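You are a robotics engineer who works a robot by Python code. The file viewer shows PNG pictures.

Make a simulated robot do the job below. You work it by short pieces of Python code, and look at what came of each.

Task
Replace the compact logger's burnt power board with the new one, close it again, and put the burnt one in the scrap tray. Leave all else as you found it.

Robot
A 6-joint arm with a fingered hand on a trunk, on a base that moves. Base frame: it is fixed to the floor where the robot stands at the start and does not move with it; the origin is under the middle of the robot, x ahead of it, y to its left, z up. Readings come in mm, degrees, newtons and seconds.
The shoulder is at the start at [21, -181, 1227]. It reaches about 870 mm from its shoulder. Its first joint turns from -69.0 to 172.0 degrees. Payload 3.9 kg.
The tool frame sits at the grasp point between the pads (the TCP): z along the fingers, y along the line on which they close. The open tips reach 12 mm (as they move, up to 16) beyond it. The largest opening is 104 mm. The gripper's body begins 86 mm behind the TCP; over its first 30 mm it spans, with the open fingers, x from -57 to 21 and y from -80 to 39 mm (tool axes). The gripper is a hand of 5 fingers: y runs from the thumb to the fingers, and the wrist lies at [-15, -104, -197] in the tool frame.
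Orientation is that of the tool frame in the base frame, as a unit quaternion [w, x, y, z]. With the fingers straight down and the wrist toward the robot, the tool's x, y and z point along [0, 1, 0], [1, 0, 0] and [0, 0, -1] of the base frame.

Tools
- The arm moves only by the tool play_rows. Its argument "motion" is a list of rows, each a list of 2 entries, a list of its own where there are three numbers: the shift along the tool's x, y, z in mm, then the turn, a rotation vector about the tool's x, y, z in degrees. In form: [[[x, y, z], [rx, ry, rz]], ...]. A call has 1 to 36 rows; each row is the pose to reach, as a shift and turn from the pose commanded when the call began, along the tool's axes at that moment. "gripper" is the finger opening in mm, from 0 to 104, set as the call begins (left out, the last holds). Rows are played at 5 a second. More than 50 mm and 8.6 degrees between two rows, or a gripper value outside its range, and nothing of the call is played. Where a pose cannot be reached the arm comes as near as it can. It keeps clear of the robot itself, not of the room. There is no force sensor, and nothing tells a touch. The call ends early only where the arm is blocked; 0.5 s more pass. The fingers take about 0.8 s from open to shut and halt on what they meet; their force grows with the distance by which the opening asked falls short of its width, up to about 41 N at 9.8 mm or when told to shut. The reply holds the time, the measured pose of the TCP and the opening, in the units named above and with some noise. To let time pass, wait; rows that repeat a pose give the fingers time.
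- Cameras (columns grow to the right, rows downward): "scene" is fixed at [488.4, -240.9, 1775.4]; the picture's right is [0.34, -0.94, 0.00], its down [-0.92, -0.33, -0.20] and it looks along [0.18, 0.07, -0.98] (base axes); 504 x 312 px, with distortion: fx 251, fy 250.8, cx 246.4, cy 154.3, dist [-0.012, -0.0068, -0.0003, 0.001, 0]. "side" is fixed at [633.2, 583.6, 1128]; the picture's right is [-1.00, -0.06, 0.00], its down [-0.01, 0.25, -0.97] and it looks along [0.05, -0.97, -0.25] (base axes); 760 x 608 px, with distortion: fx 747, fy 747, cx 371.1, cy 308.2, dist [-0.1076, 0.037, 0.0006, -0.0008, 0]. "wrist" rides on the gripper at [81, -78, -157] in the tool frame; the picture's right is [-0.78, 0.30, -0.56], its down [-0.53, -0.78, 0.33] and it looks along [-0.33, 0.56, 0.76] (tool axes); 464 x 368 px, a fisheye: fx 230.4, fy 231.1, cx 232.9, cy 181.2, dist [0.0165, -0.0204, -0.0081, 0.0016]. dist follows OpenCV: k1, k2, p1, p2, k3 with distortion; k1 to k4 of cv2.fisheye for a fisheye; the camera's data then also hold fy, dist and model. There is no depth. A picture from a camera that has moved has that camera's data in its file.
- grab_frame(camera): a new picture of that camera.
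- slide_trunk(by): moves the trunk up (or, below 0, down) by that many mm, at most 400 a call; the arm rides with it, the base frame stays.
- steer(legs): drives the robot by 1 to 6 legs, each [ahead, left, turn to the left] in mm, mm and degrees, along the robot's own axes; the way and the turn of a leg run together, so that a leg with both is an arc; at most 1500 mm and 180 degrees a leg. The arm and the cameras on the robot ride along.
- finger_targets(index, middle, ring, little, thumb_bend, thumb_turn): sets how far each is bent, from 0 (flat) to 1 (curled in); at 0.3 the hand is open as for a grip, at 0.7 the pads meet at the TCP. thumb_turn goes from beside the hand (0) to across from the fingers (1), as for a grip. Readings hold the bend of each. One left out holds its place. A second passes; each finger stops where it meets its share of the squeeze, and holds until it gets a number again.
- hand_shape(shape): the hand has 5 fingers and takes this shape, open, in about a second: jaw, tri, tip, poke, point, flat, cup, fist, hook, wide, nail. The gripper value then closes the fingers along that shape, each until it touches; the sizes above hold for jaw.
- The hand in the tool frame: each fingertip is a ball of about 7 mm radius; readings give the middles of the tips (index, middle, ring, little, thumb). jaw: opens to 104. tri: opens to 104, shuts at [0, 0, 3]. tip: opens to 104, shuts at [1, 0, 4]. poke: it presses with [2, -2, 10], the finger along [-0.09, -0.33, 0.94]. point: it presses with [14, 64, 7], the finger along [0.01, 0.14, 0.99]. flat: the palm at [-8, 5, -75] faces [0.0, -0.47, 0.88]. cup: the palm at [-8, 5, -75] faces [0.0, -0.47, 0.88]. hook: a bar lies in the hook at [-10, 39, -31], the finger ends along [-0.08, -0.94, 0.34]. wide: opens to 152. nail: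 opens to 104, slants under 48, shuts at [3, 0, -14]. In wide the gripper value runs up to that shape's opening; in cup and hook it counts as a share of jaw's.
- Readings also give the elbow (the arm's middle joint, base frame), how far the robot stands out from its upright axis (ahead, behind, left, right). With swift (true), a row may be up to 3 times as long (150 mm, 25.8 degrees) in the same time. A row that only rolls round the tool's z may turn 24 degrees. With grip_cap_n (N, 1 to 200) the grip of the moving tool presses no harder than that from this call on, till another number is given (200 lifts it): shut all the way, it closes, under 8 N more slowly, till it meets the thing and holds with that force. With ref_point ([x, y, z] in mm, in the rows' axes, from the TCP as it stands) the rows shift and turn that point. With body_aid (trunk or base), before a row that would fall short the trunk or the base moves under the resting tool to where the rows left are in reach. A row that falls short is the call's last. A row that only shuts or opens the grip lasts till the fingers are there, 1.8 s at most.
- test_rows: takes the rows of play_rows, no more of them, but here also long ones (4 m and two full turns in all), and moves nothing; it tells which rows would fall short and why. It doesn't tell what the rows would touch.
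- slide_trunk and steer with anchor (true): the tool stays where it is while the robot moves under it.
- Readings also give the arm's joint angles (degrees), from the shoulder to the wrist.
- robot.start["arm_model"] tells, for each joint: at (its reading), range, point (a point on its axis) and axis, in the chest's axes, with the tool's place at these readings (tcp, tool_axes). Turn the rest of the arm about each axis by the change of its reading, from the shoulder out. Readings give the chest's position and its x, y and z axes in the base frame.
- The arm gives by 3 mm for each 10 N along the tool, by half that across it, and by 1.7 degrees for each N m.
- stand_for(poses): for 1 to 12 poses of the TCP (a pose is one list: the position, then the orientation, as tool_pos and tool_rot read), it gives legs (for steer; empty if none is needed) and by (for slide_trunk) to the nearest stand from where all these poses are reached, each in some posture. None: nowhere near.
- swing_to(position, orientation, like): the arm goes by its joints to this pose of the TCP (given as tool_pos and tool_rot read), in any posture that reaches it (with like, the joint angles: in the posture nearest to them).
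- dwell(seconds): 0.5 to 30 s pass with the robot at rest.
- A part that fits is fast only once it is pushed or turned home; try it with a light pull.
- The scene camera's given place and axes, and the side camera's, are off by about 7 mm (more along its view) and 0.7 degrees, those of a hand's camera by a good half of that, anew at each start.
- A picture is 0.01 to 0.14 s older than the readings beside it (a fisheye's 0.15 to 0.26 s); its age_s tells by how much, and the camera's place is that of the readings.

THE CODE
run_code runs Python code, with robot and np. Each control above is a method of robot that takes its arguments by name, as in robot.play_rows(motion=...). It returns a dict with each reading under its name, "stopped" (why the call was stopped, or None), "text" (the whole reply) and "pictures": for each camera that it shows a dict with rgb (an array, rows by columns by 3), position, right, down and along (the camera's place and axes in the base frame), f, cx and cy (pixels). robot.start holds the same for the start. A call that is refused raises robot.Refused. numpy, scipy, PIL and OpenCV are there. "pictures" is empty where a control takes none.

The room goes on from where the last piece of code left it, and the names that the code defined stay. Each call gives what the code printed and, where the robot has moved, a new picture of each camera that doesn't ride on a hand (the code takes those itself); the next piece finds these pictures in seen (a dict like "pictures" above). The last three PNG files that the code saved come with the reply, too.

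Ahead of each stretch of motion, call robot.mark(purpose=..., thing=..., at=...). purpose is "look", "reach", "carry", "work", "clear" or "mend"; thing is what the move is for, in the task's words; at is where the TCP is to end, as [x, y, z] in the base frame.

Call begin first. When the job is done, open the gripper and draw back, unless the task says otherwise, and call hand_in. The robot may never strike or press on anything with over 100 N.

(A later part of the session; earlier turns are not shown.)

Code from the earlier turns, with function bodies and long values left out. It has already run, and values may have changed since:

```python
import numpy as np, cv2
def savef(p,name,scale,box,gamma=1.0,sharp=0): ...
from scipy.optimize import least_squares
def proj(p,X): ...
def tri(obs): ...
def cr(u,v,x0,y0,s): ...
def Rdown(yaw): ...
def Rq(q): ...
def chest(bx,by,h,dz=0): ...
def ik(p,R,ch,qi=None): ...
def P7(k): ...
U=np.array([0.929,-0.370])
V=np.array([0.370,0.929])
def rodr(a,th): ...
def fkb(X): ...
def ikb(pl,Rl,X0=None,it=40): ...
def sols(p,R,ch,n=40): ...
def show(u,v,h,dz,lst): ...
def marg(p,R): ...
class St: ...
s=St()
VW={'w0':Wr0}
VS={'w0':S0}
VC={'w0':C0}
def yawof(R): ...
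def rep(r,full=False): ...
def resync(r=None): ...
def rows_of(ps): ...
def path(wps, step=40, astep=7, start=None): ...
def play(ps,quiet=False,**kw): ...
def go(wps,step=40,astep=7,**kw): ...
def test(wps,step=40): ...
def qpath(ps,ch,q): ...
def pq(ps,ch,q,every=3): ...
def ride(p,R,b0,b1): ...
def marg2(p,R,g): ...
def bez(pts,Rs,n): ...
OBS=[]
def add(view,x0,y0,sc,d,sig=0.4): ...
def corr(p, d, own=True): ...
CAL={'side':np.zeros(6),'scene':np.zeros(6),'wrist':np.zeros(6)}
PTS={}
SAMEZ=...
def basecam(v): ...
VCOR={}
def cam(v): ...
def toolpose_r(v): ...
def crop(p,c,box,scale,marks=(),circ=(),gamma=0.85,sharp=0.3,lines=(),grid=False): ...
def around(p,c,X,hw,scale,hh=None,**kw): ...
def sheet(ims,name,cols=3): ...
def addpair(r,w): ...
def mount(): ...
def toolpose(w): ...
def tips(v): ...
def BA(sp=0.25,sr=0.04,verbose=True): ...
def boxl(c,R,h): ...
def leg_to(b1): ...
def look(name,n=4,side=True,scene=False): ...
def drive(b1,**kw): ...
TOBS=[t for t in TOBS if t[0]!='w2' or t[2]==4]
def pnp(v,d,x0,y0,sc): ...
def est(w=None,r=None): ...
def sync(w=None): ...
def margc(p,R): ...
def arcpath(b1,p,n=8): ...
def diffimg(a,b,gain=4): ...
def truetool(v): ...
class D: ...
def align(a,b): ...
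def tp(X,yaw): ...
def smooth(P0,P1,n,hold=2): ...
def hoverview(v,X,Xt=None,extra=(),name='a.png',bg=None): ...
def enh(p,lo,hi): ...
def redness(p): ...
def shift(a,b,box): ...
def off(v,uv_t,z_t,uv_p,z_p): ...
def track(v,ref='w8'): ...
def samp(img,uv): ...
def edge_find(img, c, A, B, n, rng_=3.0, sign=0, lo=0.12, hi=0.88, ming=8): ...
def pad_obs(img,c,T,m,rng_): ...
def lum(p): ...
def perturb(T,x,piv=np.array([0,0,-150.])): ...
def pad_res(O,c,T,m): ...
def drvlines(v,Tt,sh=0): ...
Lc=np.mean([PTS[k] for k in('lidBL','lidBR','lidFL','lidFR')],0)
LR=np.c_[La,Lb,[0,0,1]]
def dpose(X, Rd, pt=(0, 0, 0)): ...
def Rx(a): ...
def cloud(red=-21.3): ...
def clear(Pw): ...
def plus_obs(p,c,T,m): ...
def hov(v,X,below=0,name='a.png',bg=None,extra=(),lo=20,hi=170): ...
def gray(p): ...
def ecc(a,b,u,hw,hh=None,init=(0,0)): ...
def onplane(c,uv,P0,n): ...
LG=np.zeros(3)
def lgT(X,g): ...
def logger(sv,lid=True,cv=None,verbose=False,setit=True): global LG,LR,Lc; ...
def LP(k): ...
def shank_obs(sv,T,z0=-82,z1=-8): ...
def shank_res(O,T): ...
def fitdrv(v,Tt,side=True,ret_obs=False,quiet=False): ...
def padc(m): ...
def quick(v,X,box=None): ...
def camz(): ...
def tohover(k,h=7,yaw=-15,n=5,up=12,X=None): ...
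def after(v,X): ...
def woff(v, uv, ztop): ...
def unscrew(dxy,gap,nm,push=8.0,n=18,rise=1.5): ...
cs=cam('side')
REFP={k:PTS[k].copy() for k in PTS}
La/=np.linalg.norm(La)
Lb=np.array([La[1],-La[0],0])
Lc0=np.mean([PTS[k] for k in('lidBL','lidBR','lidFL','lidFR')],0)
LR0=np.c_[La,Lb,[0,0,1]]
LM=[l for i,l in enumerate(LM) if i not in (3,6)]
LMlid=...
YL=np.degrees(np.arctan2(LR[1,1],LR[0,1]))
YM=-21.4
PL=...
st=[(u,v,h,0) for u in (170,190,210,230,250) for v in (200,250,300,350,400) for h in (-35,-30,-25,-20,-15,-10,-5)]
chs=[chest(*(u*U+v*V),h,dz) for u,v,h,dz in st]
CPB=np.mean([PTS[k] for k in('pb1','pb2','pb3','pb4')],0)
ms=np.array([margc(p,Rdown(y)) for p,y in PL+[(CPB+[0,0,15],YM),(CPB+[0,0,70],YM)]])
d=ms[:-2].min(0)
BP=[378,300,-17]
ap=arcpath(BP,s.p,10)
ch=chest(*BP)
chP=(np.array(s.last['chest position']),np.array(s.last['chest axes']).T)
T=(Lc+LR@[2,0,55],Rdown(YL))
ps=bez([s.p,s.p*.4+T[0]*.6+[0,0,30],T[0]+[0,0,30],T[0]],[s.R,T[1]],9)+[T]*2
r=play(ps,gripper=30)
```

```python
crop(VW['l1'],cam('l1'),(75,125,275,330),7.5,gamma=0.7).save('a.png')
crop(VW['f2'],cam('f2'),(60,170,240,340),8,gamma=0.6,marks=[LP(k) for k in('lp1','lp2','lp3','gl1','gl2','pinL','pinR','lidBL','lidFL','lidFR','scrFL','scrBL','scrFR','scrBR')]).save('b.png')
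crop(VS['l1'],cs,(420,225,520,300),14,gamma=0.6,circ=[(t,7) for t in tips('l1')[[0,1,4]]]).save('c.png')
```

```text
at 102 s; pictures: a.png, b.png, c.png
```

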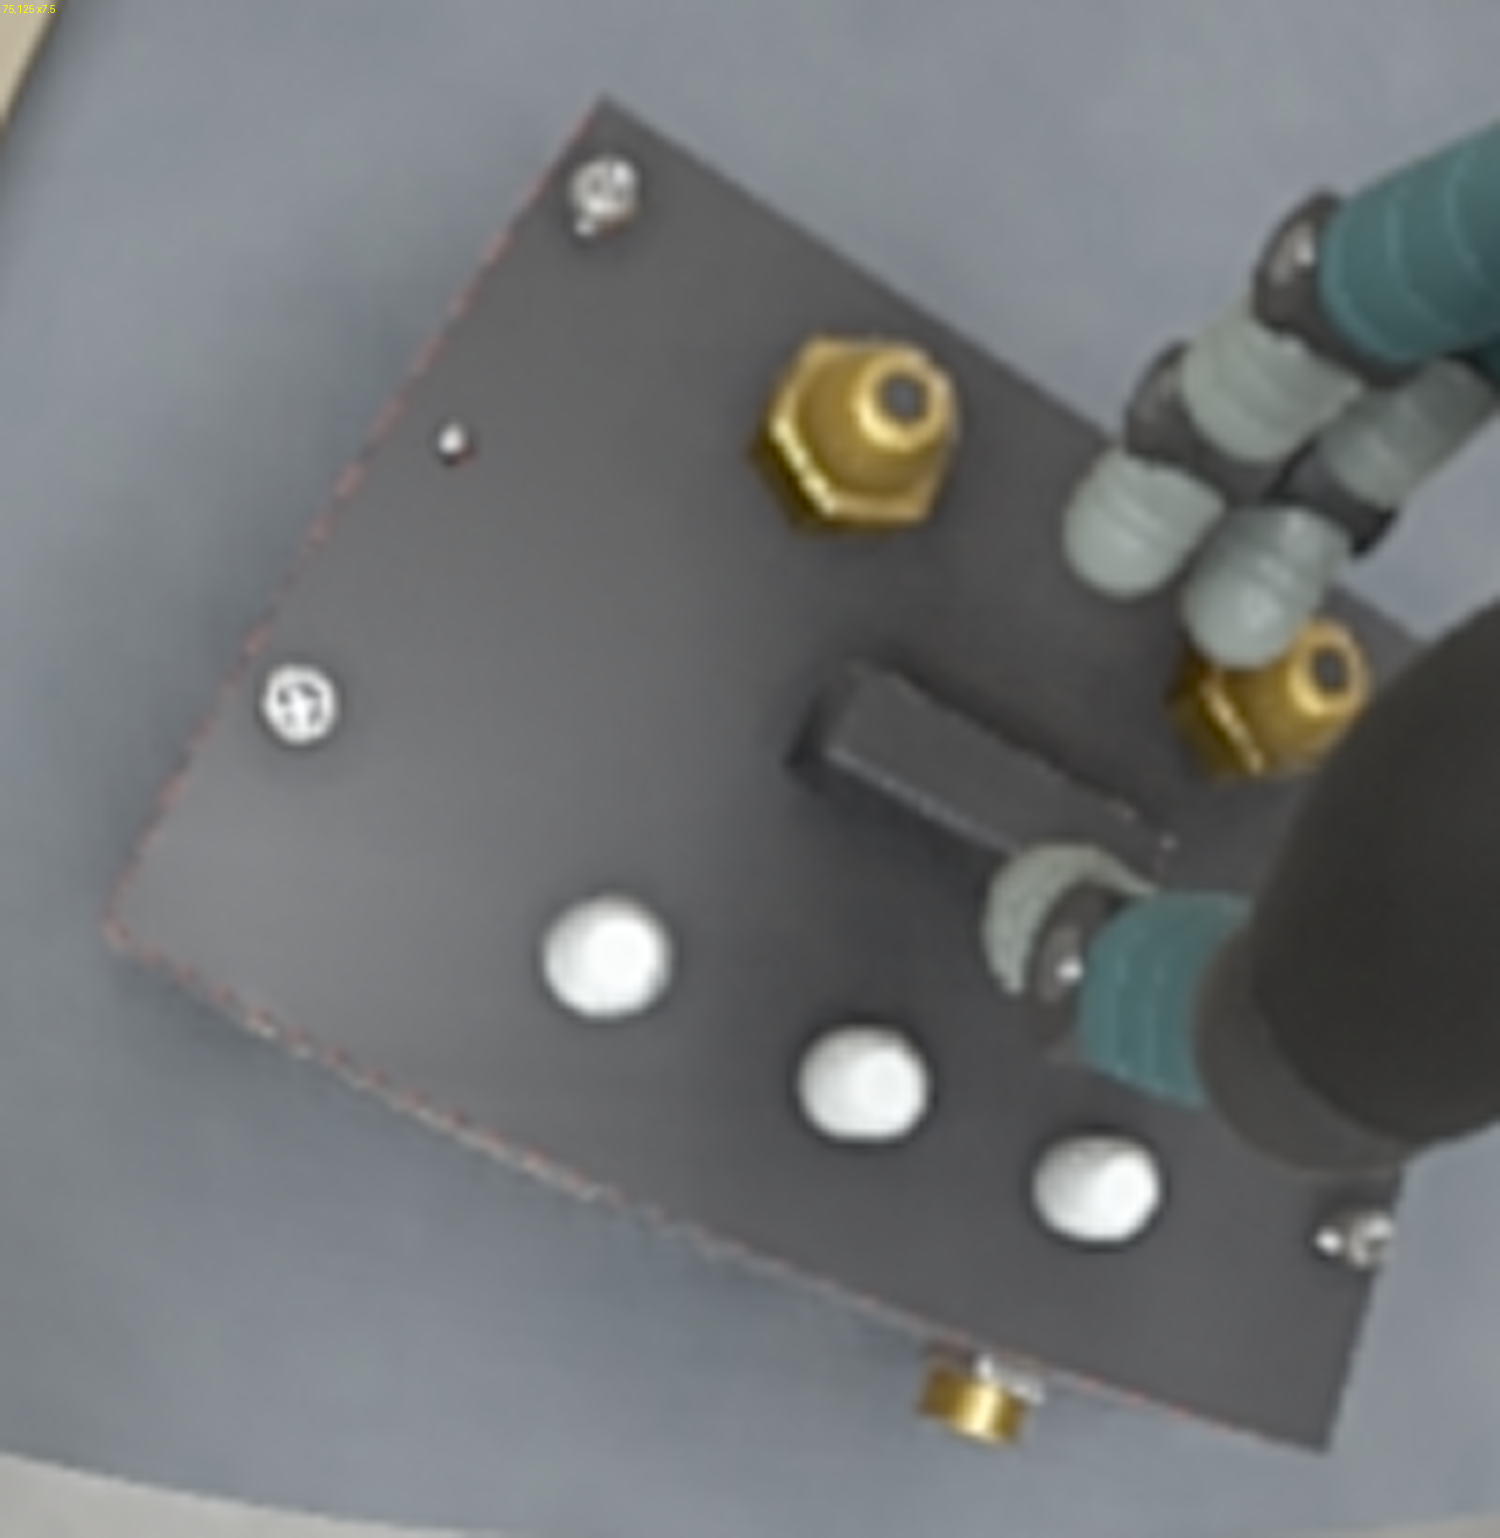

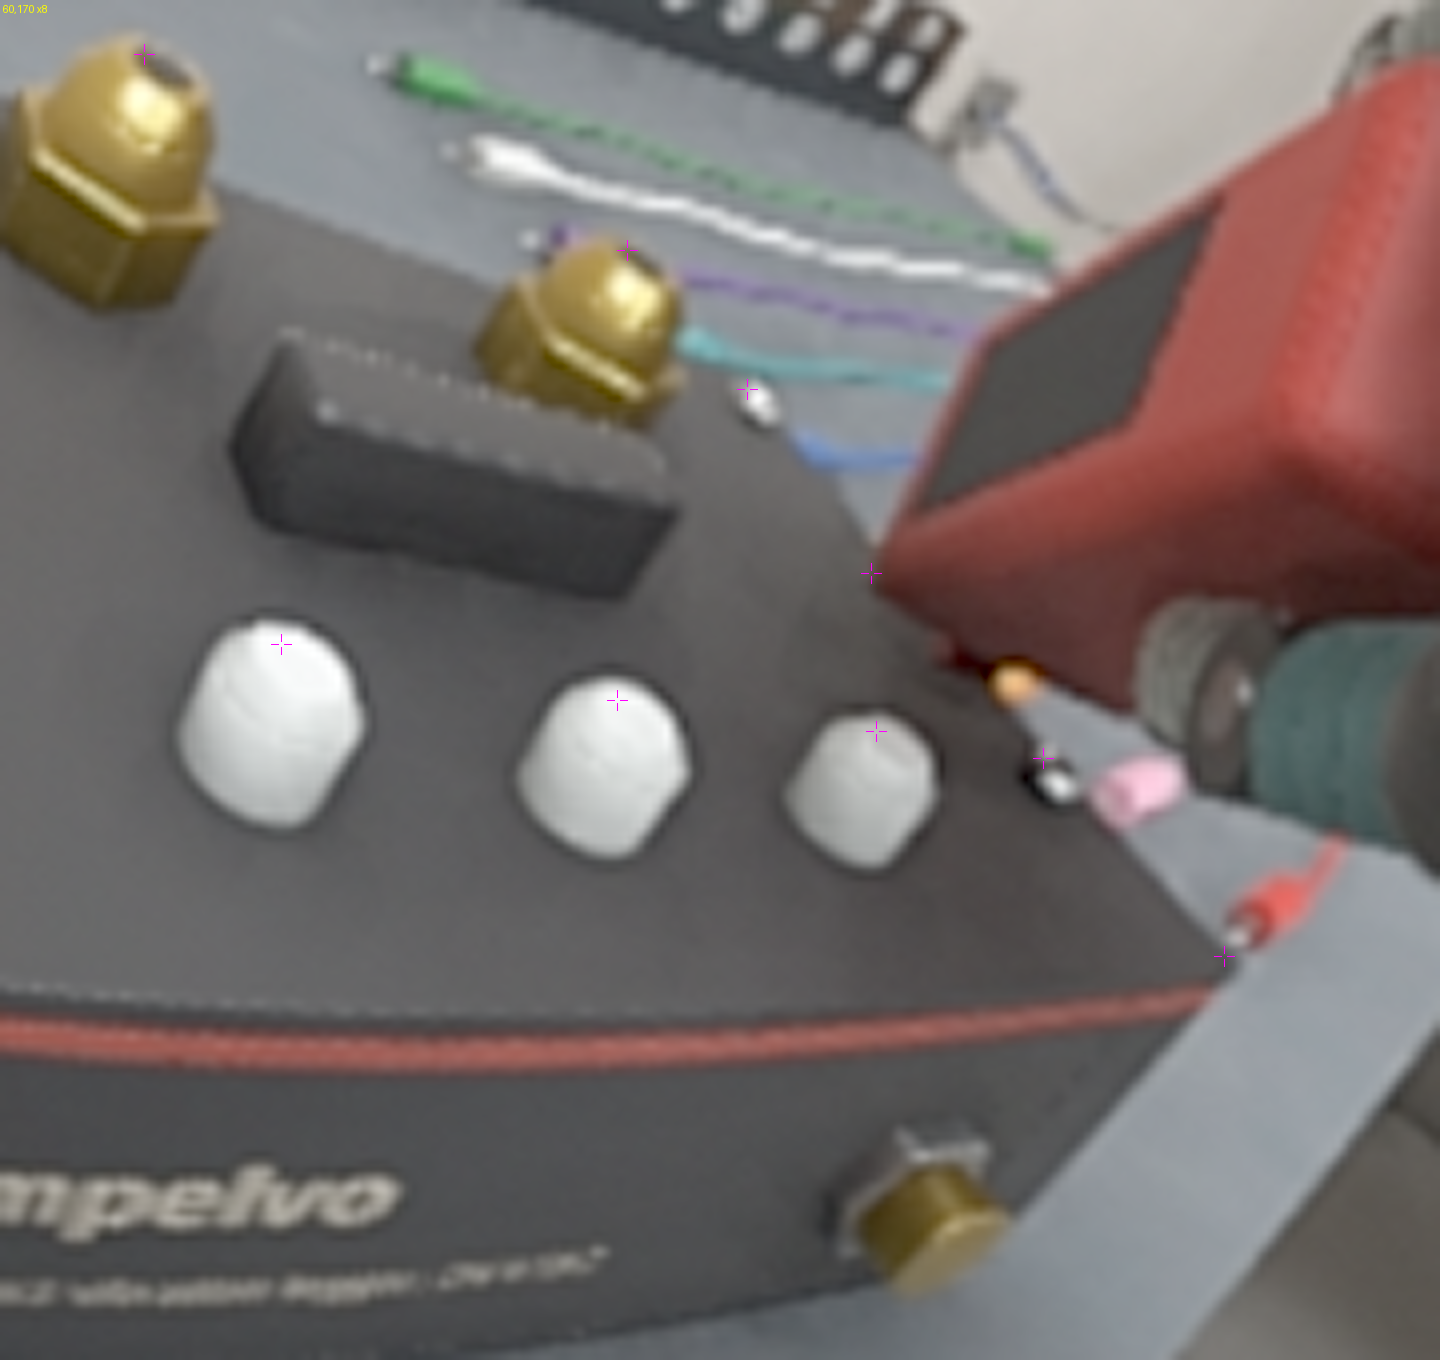

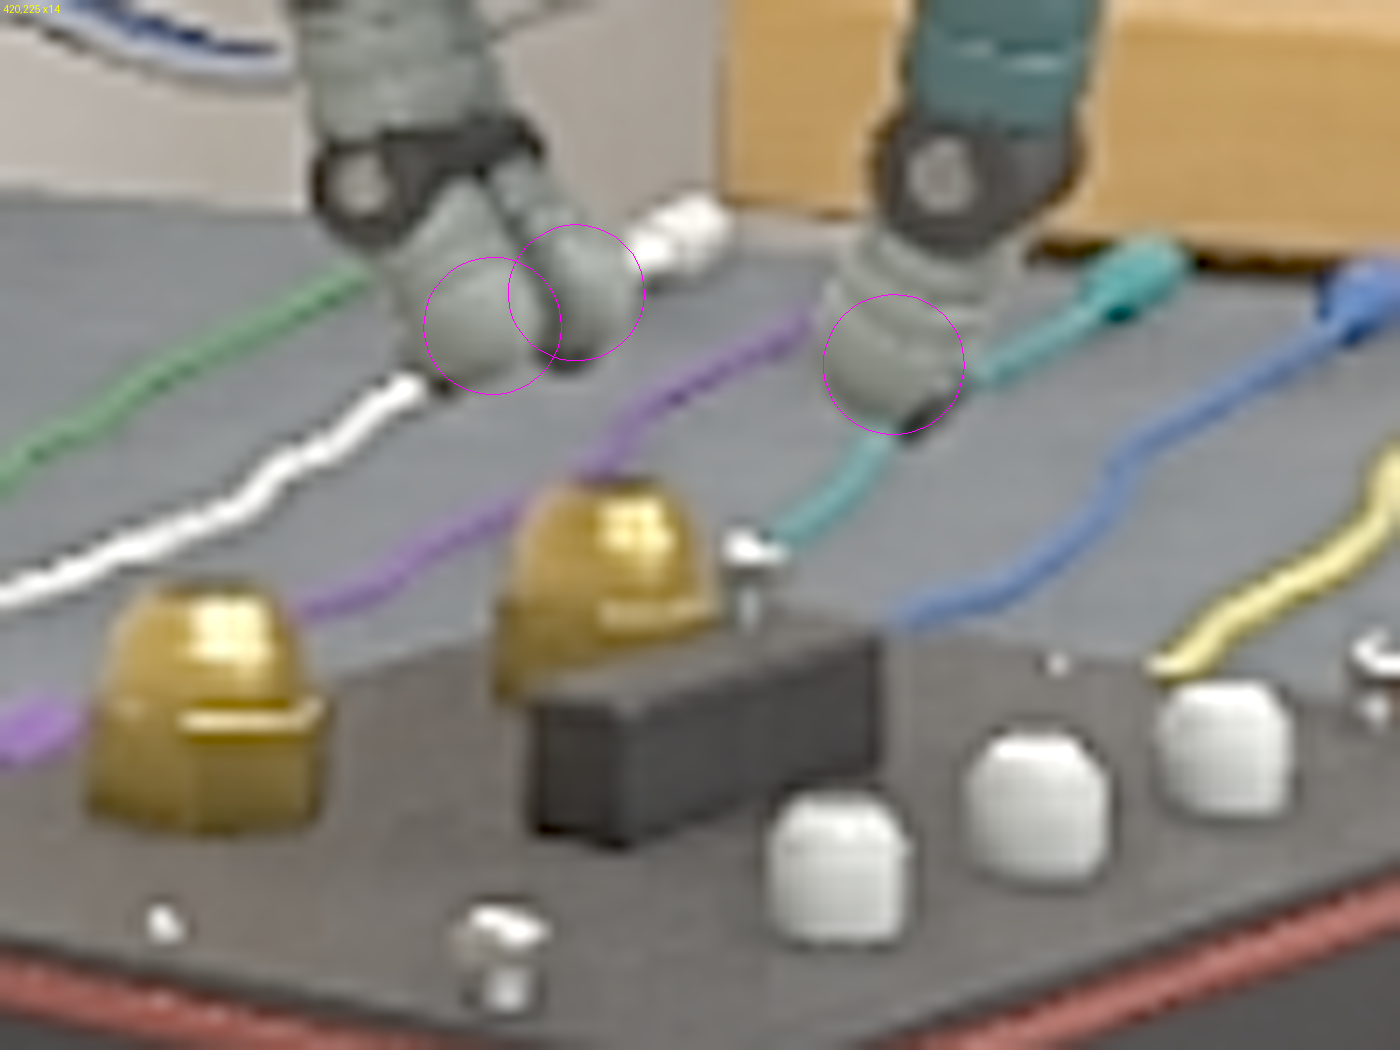

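```python
VG={'l1':LG.copy(),'f2':LG.copy()}
LOGP=('lid','scr','pin','gl','lp','st')
def islog(n): return n.startswith(LOGP)
def BA(sp=0.8,sr=0.12,verbose=False):
    names=sorted({o[1] for o in OBS}); views=sorted({o[0] for o in OBS}); wv=[v for v in views if v not in('side','scene')]
    names=[n for n in names if len({o[0] for o in OBS if o[1]==n})>1]
    for n in names:
        if n not in PTS: PTS[n]=tri([(cam(o[0]),o[2]) for o in OBS if o[1]==n])[0]
    ni={n:i for i,n in enumerate(names)}; isl=np.array([islog(n) for n in names])
    byv={v:([ni[o[1]] for o in OBS if o[0]==v and o[1] in ni],np.array([o[2] for o in OBS if o[0]==v and o[1] in ni]),np.array([o[3] for o in OBS if o[0]==v and o[1] in ni])) for v in views}
    x0=np.r_[CAL['side'],CAL['scene'],CAL['wrist'],np.concatenate([VCOR.get(v,np.zeros(6)) for v in wv]),np.concatenate([PTS[n] for n in names])]
    o=18+6*len(wv); TX=[tips(t[1])[t[2]] for t in TOBS]
    def f(x,det=False):
        X=x[o:].reshape(-1,3); res=[]; D_={}; cs_={}
        for v in views:
            d=x[0:6] if v=='side' else x[6:12] if v=='scene' else x[12:18]+x[18+6*wv.index(v):24+6*wv.index(v)]
            cs_[v]=corr(basecam(v),d); i,uv,sg=byv[v]; Xv=X[i]
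            if v in VG: Xv=np.where(isl[i][:,None],lgT(Xv,VG[v]),Xv)
            e=proj(cs_[v],Xv)-uv; D_[v]=(i,e); e=e/sg[:,None]
            res.append((e/(1+(e/2.5)**2)**0.25).ravel())
        te=[]
        for t,Xt in zip(TOBS,TX):
            c=cs_[t[0]] if t[0] in('side','scene') else corr(basecam(t[0]),x[12:18])
            e=proj(c,Xt)[0]-t[3]; te.append(e); res.append(e/t[4])
        res+= [x[0:12]/np.array([5,5,8,.5,.5,.5]*2),x[12:18]/np.array([3,3,4,.3,.3,.3]),x[18:o]/np.array(([sp]*3+[sr]*3)*len(wv))]
        for g in SAMEZ:
            z=X[[ni[n] for n in g if n in ni],2]
            if len(z)>1: res.append((z-z.mean())/0.15)
        return (D_,te) if det else np.concatenate(res)
    r=least_squares(f,x0,x_scale='jac',max_nfev=20); x=r.x
    CAL['side'],CAL['scene'],CAL['wrist']=x[0:6],x[6:12],x[12:18]
    for j,v in enumerate(wv): VCOR[v]=x[18+6*j:24+6*j]
    sd=np.sqrt(np.diag(np.linalg.inv(r.jac.T@r.jac)))
    for n in names: PTS[n]=x[o+3*ni[n]:o+3*ni[n]+3]
    print('cost',r.cost,'n',len(r.fun)-len(x))
    for j,k in enumerate(('side','scene','wrist')): print(k,CAL[k],'sd',sd[6*j:6*j+6])
    D_,te=f(x,True); print('tips',np.array(te).round(1).tolist())
    for v,(i,e) in D_.items(): print(v,'rms %.2f'%np.sqrt((e**2).mean()),VCOR.get(v,''),[(names[a],tuple(np.round(b,1).tolist())) for a,b in zip(i,e) if np.abs(b).max()>0.8])
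    for n in names:
        if verbose and any(n.startswith(a) for a in verbose): print(n,PTS[n],sd[o+3*ni[n]:o+3*ni[n]+3])
add('l1',75,125,7.5,dict(lidBL=(604,92),lidFL=(112,925),lidFR=(1332,1455),pinL=(453,440),gl1=(903,394),gl2=(1329,670)),0.4)
add('l1',0,60,4,dict(ring2=(210,337),so6=(120,631),matFR=(149,923),r6a=(203,104),blkFR=(1222,97),postBR=(793,40)),0.5)
add('f2',60,170,8,dict(gl1=(167,66),gl2=(645,262),lidFR=(1238,966),scrBR=(760,398),scrFR=(1058,777)),0.6)
TOBS+=[('l1','l1',0,cr(1128,532,75,125,7.5),.8),('l1','l1',1,cr(1246,607,75,125,7.5),.8),('side','l1',4,cr(890,358,420,225,14),.6),('side','l1',0,cr(483,322,420,225,14),.6)]
BA(verbose=['lid','gl','pin','scr'])
def refresh():
    global cs,REFP,Lc0,LR0,La,Lb,LM,LMlid
    cs=cam('side'); REFP={k:PTS[k].copy() for k in PTS}
    La=(PTS['scrBL']+PTS['scrFL']-PTS['scrBR']-PTS['scrFR']); La[2]=0; La/=np.linalg.norm(La); Lb=np.array([La[1],-La[0],0]); Lc0=np.mean([PTS[k] for k in('lidBL','lidBR','lidFL','lidFR')],0); LR0=np.c_[La,Lb,[0,0,1]]
    LM=[(onplane(cs,(529,306),Lc0-72*Lb,Lb),7,8),(onplane(cs,(490,316),Lc0-65*Lb,Lb),11,7),(onplane(cs,(495,324),Lc0-65*Lb,Lb),15,6),(Lc0+LR0@[90,65,-58],6,6),(Lc0+LR0@[90,-65,-58],8,5),(Lc0+LR0@[-90,-65,-56],5,5)]
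    LMlid=[(REFP[k]-[0,0,5],5,5) for k in('lp1','lp2','lp3')]+[(REFP['gl1']-[0,0,14],7,6),(Lc0+LR0@[90,65,-6],5,6),(Lc0+LR0@[90,-65,-5],7,4),(Lc0+LR0@[-90,-65,-6],4,6)]
refresh(); logger(VS['d3'],cv=VC['d3'])
for k in ('lidBL','lidBR','lidFL','lidFR','scrBL','scrBR','scrFL','scrFR','pinL','pinR','gl1','gl2','lp1','lp2','lp3'): print(k,LR0.T@(PTS[k]-Lc0))
H=boxl(Lc+[0,0,7],LR,np.array([25,6,7]))
sheet([crop(VW['l1'],cam('l1'),(170,200,240,260),10,lines=H,gamma=.6),crop(VW['f2'],cam('f2'),(82,200,152,260),10,lines=H,gamma=.6),crop(VS['l1'],cs,(450,262,490,292),17,lines=H,gamma=.6)],'a.png',2)
print(truetool('l1')[0],LR.T@(truetool('l1')[0]-Lc))
```

```text
cost 97.57074267676371 n 367
side [ 0.07  2.39  6.44 -0.44 -0.05 -0.09] sd [1.7  1.13 1.35 0.06 0.08 0.06]
scene [ 0.06  3.91 -2.22 -0.08 -0.32 -0.11] sd [2.41 2.86 1.29 0.17 0.14 0.09]
wrist [ 3.76  2.26  4.41 -0.21 -0.    0.31] sd [0.42 0.46 0.62 0.09 0.09 0.08]
tips [[-0.7, 0.3], [-0.9, -0.5], [-0.1, -0.3], [-0.1, -0.3], [0.1, 0.6], [1.5, -0.5], [-0.2, -0.2], [-1.1, -0.5], [0.0, -0.2], [0.3, 0.5], [0.2, 0.9], [0.1, 1.0], [-0.2, -0.8], [-0.0, 0.4], [0.4, 0.2]]
f2 rms 0.36 [-0.79 -0.89 -0.19  0.09 -0.08 -0.01] [('scrFR', (-0.0, -0.9))]
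h18 rms 0.23 [-0.04  0.28  0.23 -0.01 -0.01  0.08] []
l1 rms 0.55 [-0.92 -0.41 -0.14 -0.01 -0.1   0.13] [('blkFR', (0.4, 2.5))]
scene rms 0.25  [('r5b', (0.1, -0.8)), ('r6a', (-0.4, 0.9))]
side rms 0.25  []
w0 rms 0.40 [ 0.24  0.06 -0.3  -0.07  0.    0.04] [('pb4', (0.3, -1.1)), ('blkBL', (0.4, -0.8)), ('blkFR', (1.2, -0.1))]
w1 rms 0.29 [ 0.88  0.14 -0.8   0.03  0.11 -0.  ] [('ytop', (1.0, -0.2))]
w2 rms 0.26 [-0.42 -0.04  0.76 -0.03 -0.02 -0.02] [('matBR', (0.2, -1.0))]
w3 rms 0.25 [-0.24  0.4   0.1   0.04 -0.02 -0.11] []
w5 rms 0.16 [ 0.85 -0.72  0.94  0.02  0.12 -0.09] []
w8 rms 0.14 [-0.39  0.08 -0.55  0.   -0.09  0.03] []
gl1 [ 603.35 -464.49  906.56] [0.42 0.62 0.57]
gl2 [ 559.4  -521.32  906.49] [0.39 0.65 0.59]
lidBL [ 659.15 -439.    883.23] [0.5  0.64 0.51]
lidBR [ 549.1  -582.52  883.2 ] [0.51 0.7  0.52]
lidFL [ 555.19 -360.94  883.2 ] [0.44 0.65 0.51]
lidFR [ 446.52 -503.56  883.21] [0.46 0.72 0.5 ]
pinL [ 608.19 -411.13  885.04] [0.46 0.62 0.7 ]
pinR [ 509.94 -539.97  884.67] [0.44 0.69 0.85]
scrBL [ 640.54 -435.16  886.76] [0.5  0.68 0.49]
scrBR [ 542.17 -564.35  886.78] [0.44 0.68 0.49]
scrFL [ 576.66 -387.07  886.79] [0.48 0.7  0.49]
scrFR [ 478.07 -515.8   886.75] [0.43 0.7  0.49]
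logger moved [-0.88  0.19 -0.5 ] sd [0.08 0.19 0.08] n 21 rms 0.17167739206273444
lidBL [90.57 65.04  0.02]
lidBR [-90.29  64.69  -0.01]
lidFL [ 89.51 -64.96  -0.01]
lidFR [-89.79 -64.77   0.  ]
scrBL [82.33 47.92  3.55]
scrBR [-80.05  48.14   3.57]
scrFL [ 81.77 -32.04   3.58]
scrFR [-80.38 -32.26   3.54]
pinL [81.78  7.63  1.83]
pinR [-80.24   7.73   1.46]
gl1 [36.44 36.16 23.35]
gl2 [-35.4   35.73  23.28]
lp1 [ 36.09 -40.68  12.31]
lp2 [  0.29 -40.71  12.34]
lp3 [-35.57 -40.46  12.31]
[ 553.24 -468.36  935.45] [ 3.33 -0.54 52.24]
at 102 s; pictures: a.png
```

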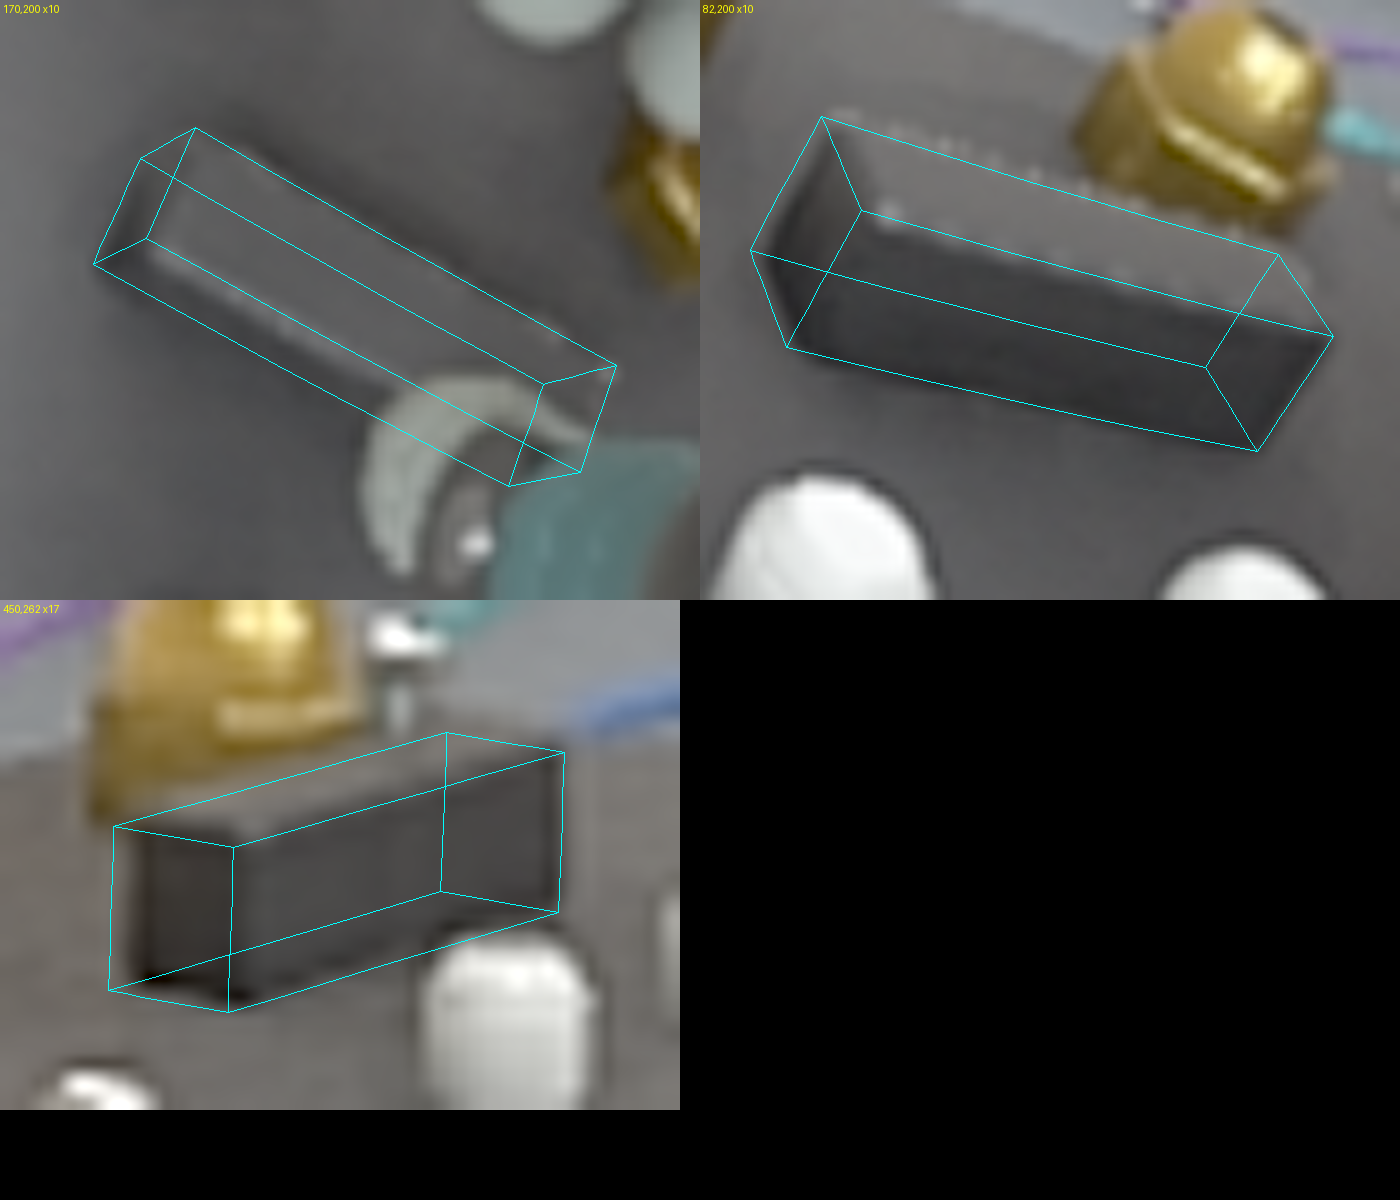

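```python
s.p,s.R=truetool('l1')
Rl=Rdown(YL); PLID=Lc+LR@[0,0,13]
robot.mark(purpose='reach',thing='lid',at=PLID.round(0).tolist())
r=play([(PLID+[0,0,z],Rl) for z in (28,14,5,1,0)])
r=play([(PLID,Rl)]*3,gripper=0); print(r['fingertips'])
look('l2',4); LIDG=est(VW['l2'])
robot.mark(purpose='carry',thing='lid',at=(PLID+[0,0,8]).round(0).tolist())
r=play([(PLID+[0,0,z],Rl) for z in (2,4,6,8,8,8)]); print(r['fingertips'])
look('l3',4)
sheet([crop(VS[v],cs,(385,235,550,350),8,gamma=.7) for v in('l3',)],'a.png',1)
sheet([crop(VW[v],cam(v),(40,90,320,350),3,gamma=.7) for v in('l2','l3')],'b.png')
```

```text
t 103.8 stop None pos [ 552.1 -472.3  899.1] err [ 0.48 -0.99  2.89] rerr [-0.25  0.26  0.33] yaw -37.5 w 30.9 q [6.0, 58.1, 0.0, 60.9, 61.6, -43.4, -5.2]
t 105.6 stop None pos [ 552.2 -472.5  900.3] err [ 0.58 -1.19  4.09] rerr [-0.31  0.11  0.33] yaw -37.5 w 1.4 q [5.6, 58.2, 0.0, 61.2, 61.6, -43.1, -4.9]
[[7.7, 7.2, 3.3], [-9.1, 7.5, 3.1], [-25.8, -6.8, -61.1], [-36.6, -6.8, -66.0], [0.2, -8.9, 1.3]]
l2 tool [ 551.91 -472.33  902.88] minus cmd [ 0.29 -1.01  6.67] [-0.64 -0.07  0.41]
t 107.4 stop None pos [ 552.4 -471.5  906.2] err [ 0.78 -0.19  1.99] rerr [-0.25  0.26  0.33] yaw -37.5 w 0.0 q [4.5, 59.3, 0.0, 62.9, 61.7, -43.5, -3.2]
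[[4.1, -12.9, -3.8], [-10.8, -13.0, -5.2], [-24.4, -5.9, -62.8], [-35.9, -7.5, -68.8], [-1.1, 26.7, -13.0]]
l3 tool [ 553.02 -469.29  905.71] minus cmd [1.4  2.02 1.5 ] [-0.27  0.24  0.39]
at 108 s; pictures: scene, side, a.png, b.png
```

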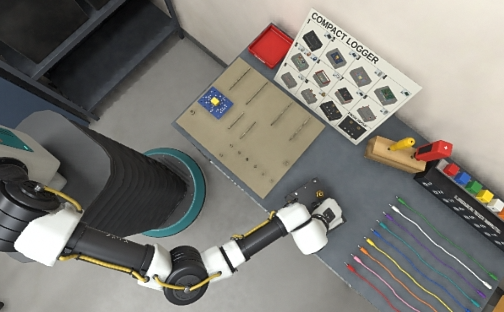

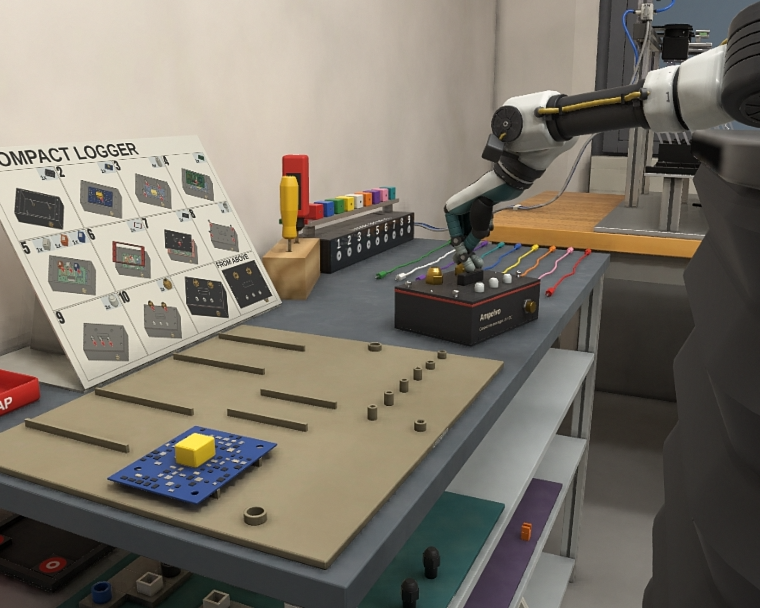

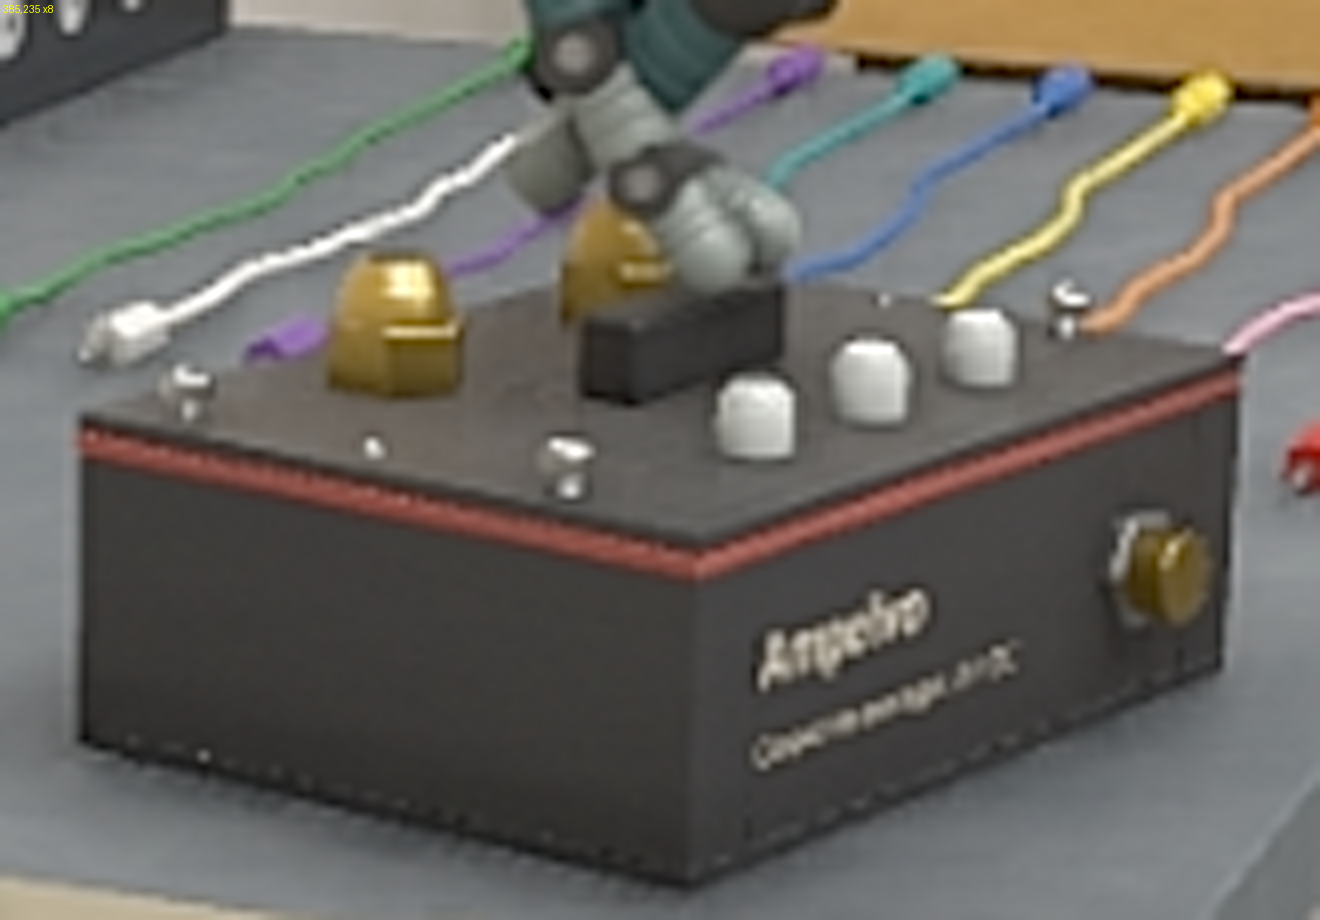

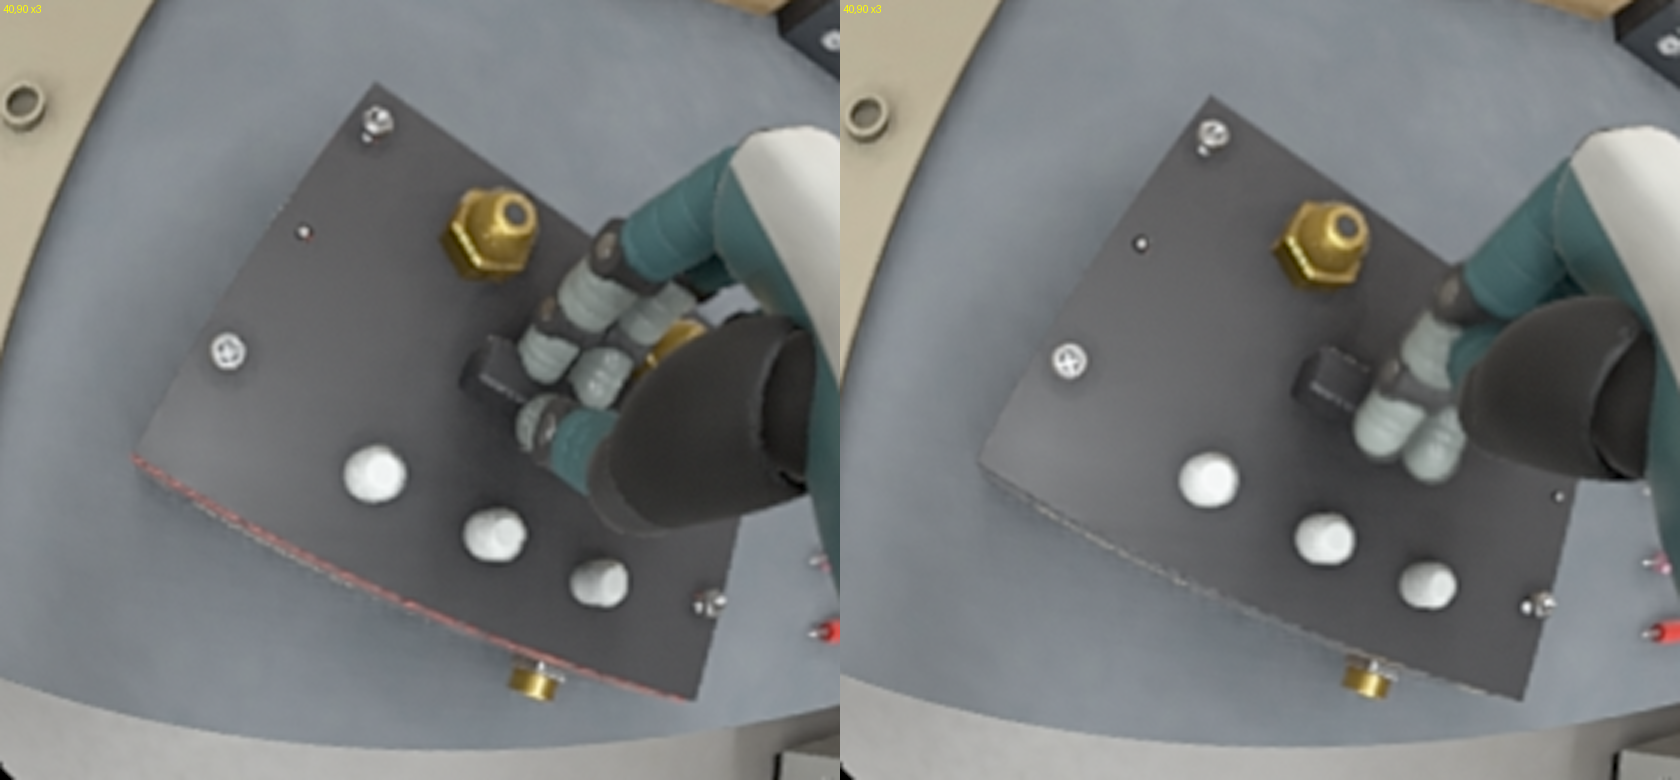

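```python
import inspect
w=look('m1',4,True,True)
logger(VS['m1'],lid=True,cv=VC['m1'])
print(Lc,LR)
savef(VW['m1'],'a.png',2,(0,0,464,368))
around(VS['m1'],cs,Lc+[0,0,20],90,5,60).save('b.png')
savef(VS['m1'],'c.png',1.5,(0,0,760,608))
```

```text
m1 tool [ 552.5  -469.06  905.97] minus cmd [0.89 2.25 1.76] [-0.2   0.23  0.38]
logger moved [-0.62  0.13 -0.48] sd [0.1  0.28 0.06] n 15 rms 0.22993519677744656
[ 551.87 -471.37  883.21] [[ 0.61  0.79  0.  ]
 [ 0.79 -0.61  0.  ]
 [ 0.    0.    1.  ]]
crop 380 208 5
at 109 s; pictures: a.png, b.png, c.png
```

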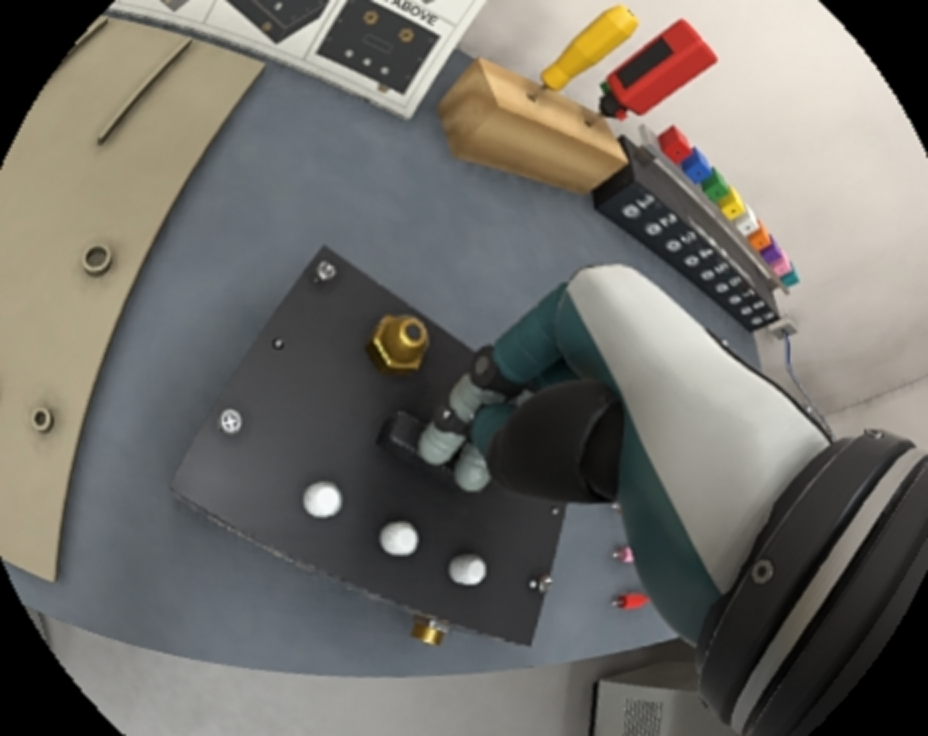

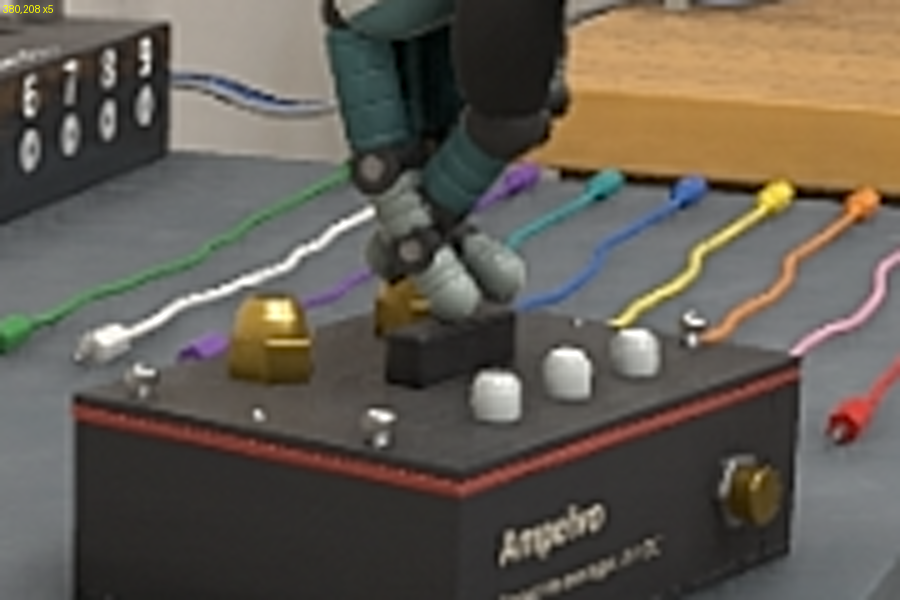

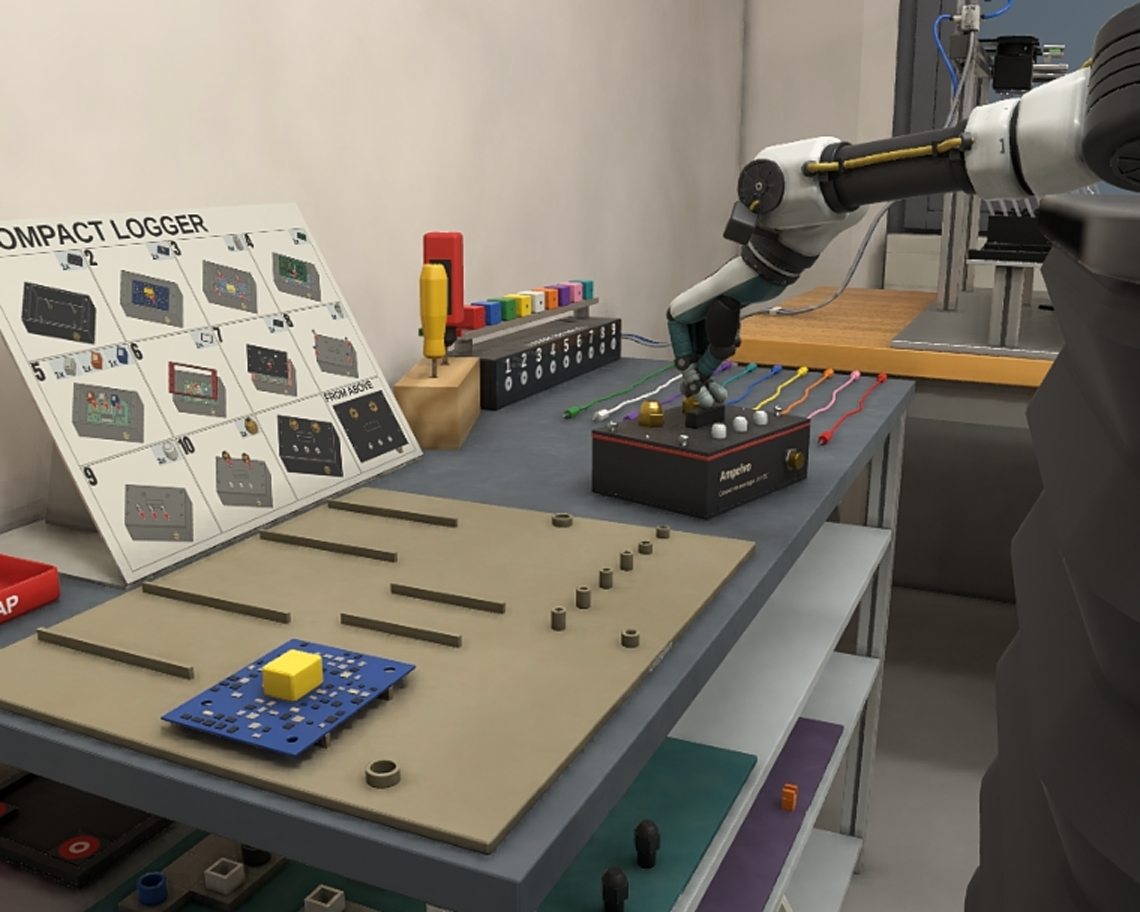

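```python
for p,R,r in s.log[-8:]:
    print(p.round(1), r['clock'], r['tool_pos'], r['width'], r['shape'], r['bend'], r['fingertips'])
print('---')
seenw=set()
for p,R,r in s.log:
    k=(r.get('shape'),round(r['width']/3))
    if k not in seenw:
        seenw.add(k); print(r['shape'],r['width'],r['bend'],r['fingertips'])
print(robot.start['text'][:3000])
print([k for k in robot.start.keys()])
```

```text
[ 521.8 -574.3 1097.6] 86.2 [522.5, -575.5, 1097.2] 31.4 jaw [0.58, 0.57, 0.64, 0.64, 0.55, 1.0] [[5.8, 22.7, 4.4], [-10.5, 22.7, 4.3], [-27.2, 14.5, -0.9], [-43.0, 18.9, -12.9], [-0.6, -28.1, 3.6]]
[ 842.4 -739.3 1056.1] 90.9 [844.8, -740.0, 1055.6] 31.4 jaw [0.58, 0.58, 0.64, 0.64, 0.55, 1.0] [[5.8, 22.7, 4.4], [-10.5, 22.7, 4.3], [-27.2, 14.5, -0.9], [-43.0, 18.9, -12.9], [-0.6, -28.1, 3.6]]
[ 842.4 -739.3 1007.1] 92.2 [843.2, -742.3, 1006.3] 31.4 jaw [0.58, 0.58, 0.64, 0.64, 0.55, 1.0] [[5.8, 22.7, 4.4], [-10.5, 22.7, 4.3], [-27.2, 14.5, -0.9], [-43.0, 18.9, -12.9], [-0.6, -28.1, 3.6]]
[ 842.4 -740.8 1087.1] 94.3 [842.6, -743.0, 1085.3] 65.5 jaw [0.45, 0.44, 0.44, 0.46, 0.45, 0.99] [[6.0, 40.3, 4.2], [-10.5, 39.4, 3.7], [-27.9, 40.3, 0.6], [-40.5, 39.7, -11.1], [-0.5, -41.3, 2.9]]
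[ 553.4 -469.4  938.2] 102.0 [552.3, -467.7, 936.3] 30.9 tri [0.58, 0.59, 0.95, 0.96, 0.58, 1.0] [[7.8, 21.3, 3.9], [-8.3, 22.1, 2.7], [-25.1, -7.9, -54.5], [-36.1, -8.1, -61.9], [0.3, -22.3, 3.4]]
[ 551.6 -471.3  896.2] 103.8 [552.1, -472.3, 899.1] 30.9 tri [0.58, 0.59, 0.95, 0.96, 0.58, 1.0] [[7.8, 21.3, 3.9], [-8.3, 22.1, 2.7], [-25.1, -7.9, -54.5], [-36.1, -8.1, -61.9], [0.3, -22.3, 3.4]]
[ 551.6 -471.3  896.2] 105.6 [552.2, -472.5, 900.3] 1.4 tri [0.7, 0.7, 0.99, 0.99, 0.68, 1.0] [[7.7, 7.2, 3.3], [-9.1, 7.5, 3.1], [-25.8, -6.8, -61.1], [-36.6, -6.8, -66.0], [0.2, -8.9, 1.3]]
[ 551.6 -471.3  904.2] 107.4 [552.4, -471.5, 906.2] 0.0 tri [0.76, 0.77, 1.0, 1.0, 0.79, 1.0] [[4.1, -12.9, -3.8], [-10.8, -13.0, -5.2], [-24.4, -5.9, -62.8], [-35.9, -7.5, -68.8], [-1.1, 26.7, -13.0]]
---
jaw 72.3 [0.43, 0.43, 0.42, 0.42, 0.42, 0.99] [[5.3, 42.4, 4.0], [-11.3, 42.5, 3.2], [-27.4, 44.3, 0.3], [-42.9, 44.6, -12.9], [0.2, -44.2, 2.7]]
jaw 30.7 [0.56, 0.56, 0.61, 0.62, 0.56, 1.0] [[5.2, 25.0, 3.7], [-11.0, 25.1, 3.8], [-27.5, 19.3, -0.3], [-43.3, 20.4, -12.3], [0.6, -25.7, 2.9]]
jaw 31.6 [0.58, 0.57, 0.64, 0.64, 0.55, 1.0] [[6.6, 23.2, 4.9], [-11.0, 23.2, 3.8], [-27.2, 14.5, -0.9], [-43.0, 18.9, -12.9], [0.4, -27.8, 3.0]]
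jaw 65.5 [0.45, 0.44, 0.44, 0.46, 0.45, 0.99] [[6.0, 40.3, 4.2], [-10.5, 39.4, 3.7], [-27.9, 40.3, 0.6], [-40.5, 39.7, -11.1], [-0.5, -41.3, 2.9]]
tri 30.9 [0.58, 0.59, 0.95, 0.96, 0.58, 1.0] [[7.8, 21.3, 3.9], [-8.3, 22.1, 2.7], [-25.1, -7.9, -54.5], [-36.1, -8.1, -61.9], [0.3, -22.3, 3.4]]
tri 1.4 [0.7, 0.7, 0.99, 0.99, 0.68, 1.0] [[7.7, 7.2, 3.3], [-9.1, 7.5, 3.1], [-25.8, -6.8, -61.1], [-36.6, -6.8, -66.0], [0.2, -8.9, 1.3]]
clock: 0.0
tool_pos: [368.5, -296.0, 938.6]
tool_rot: [-0.001, 0.707, 0.708, 0.0]
width: 103.8
shape: jaw
bend: [0.3, 0.3, 0.3, 0.3, 0.3, 0.97]
fingertips: [[5.9, 57.6, 2.6], [-10.7, 58.9, 4.0], [-28.2, 59.6, -0.2], [-42.0, 56.9, -19.0], [0.2, -58.8, 1.3]]
joint angles: [-26.2, 82.7, 0.0, 144.1, 28.1, -60.6, 67.2]
elbow: [26.9, -509.8, 1177.4]
trunk travel left (down, up): [-332.0, 126.0]
robot x, y, heading: [-3.0, -0.7, -0.0]
stands out: [445.0, 284.0, 284.0, 586.0]
chest position: [-18.2, -5.4, 1227.7]
chest axes: [[0.9991, 0.0002, -0.043], [0.0, 1.0, 0.0036], [0.043, -0.0036, 0.9991]]
['stopped', 'text', 'clock', 'tool_pos', 'tool_rot', 'width', 'shape', 'bend', 'fingertips', 'joint angles', 'elbow', 'trunk travel left (down, up)', 'robot x, y, heading', 'stands out', 'chest position', 'chest axes', 'pictures', 'arm_model']
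at 109 s; pictures: none, as the robot has not moved
```

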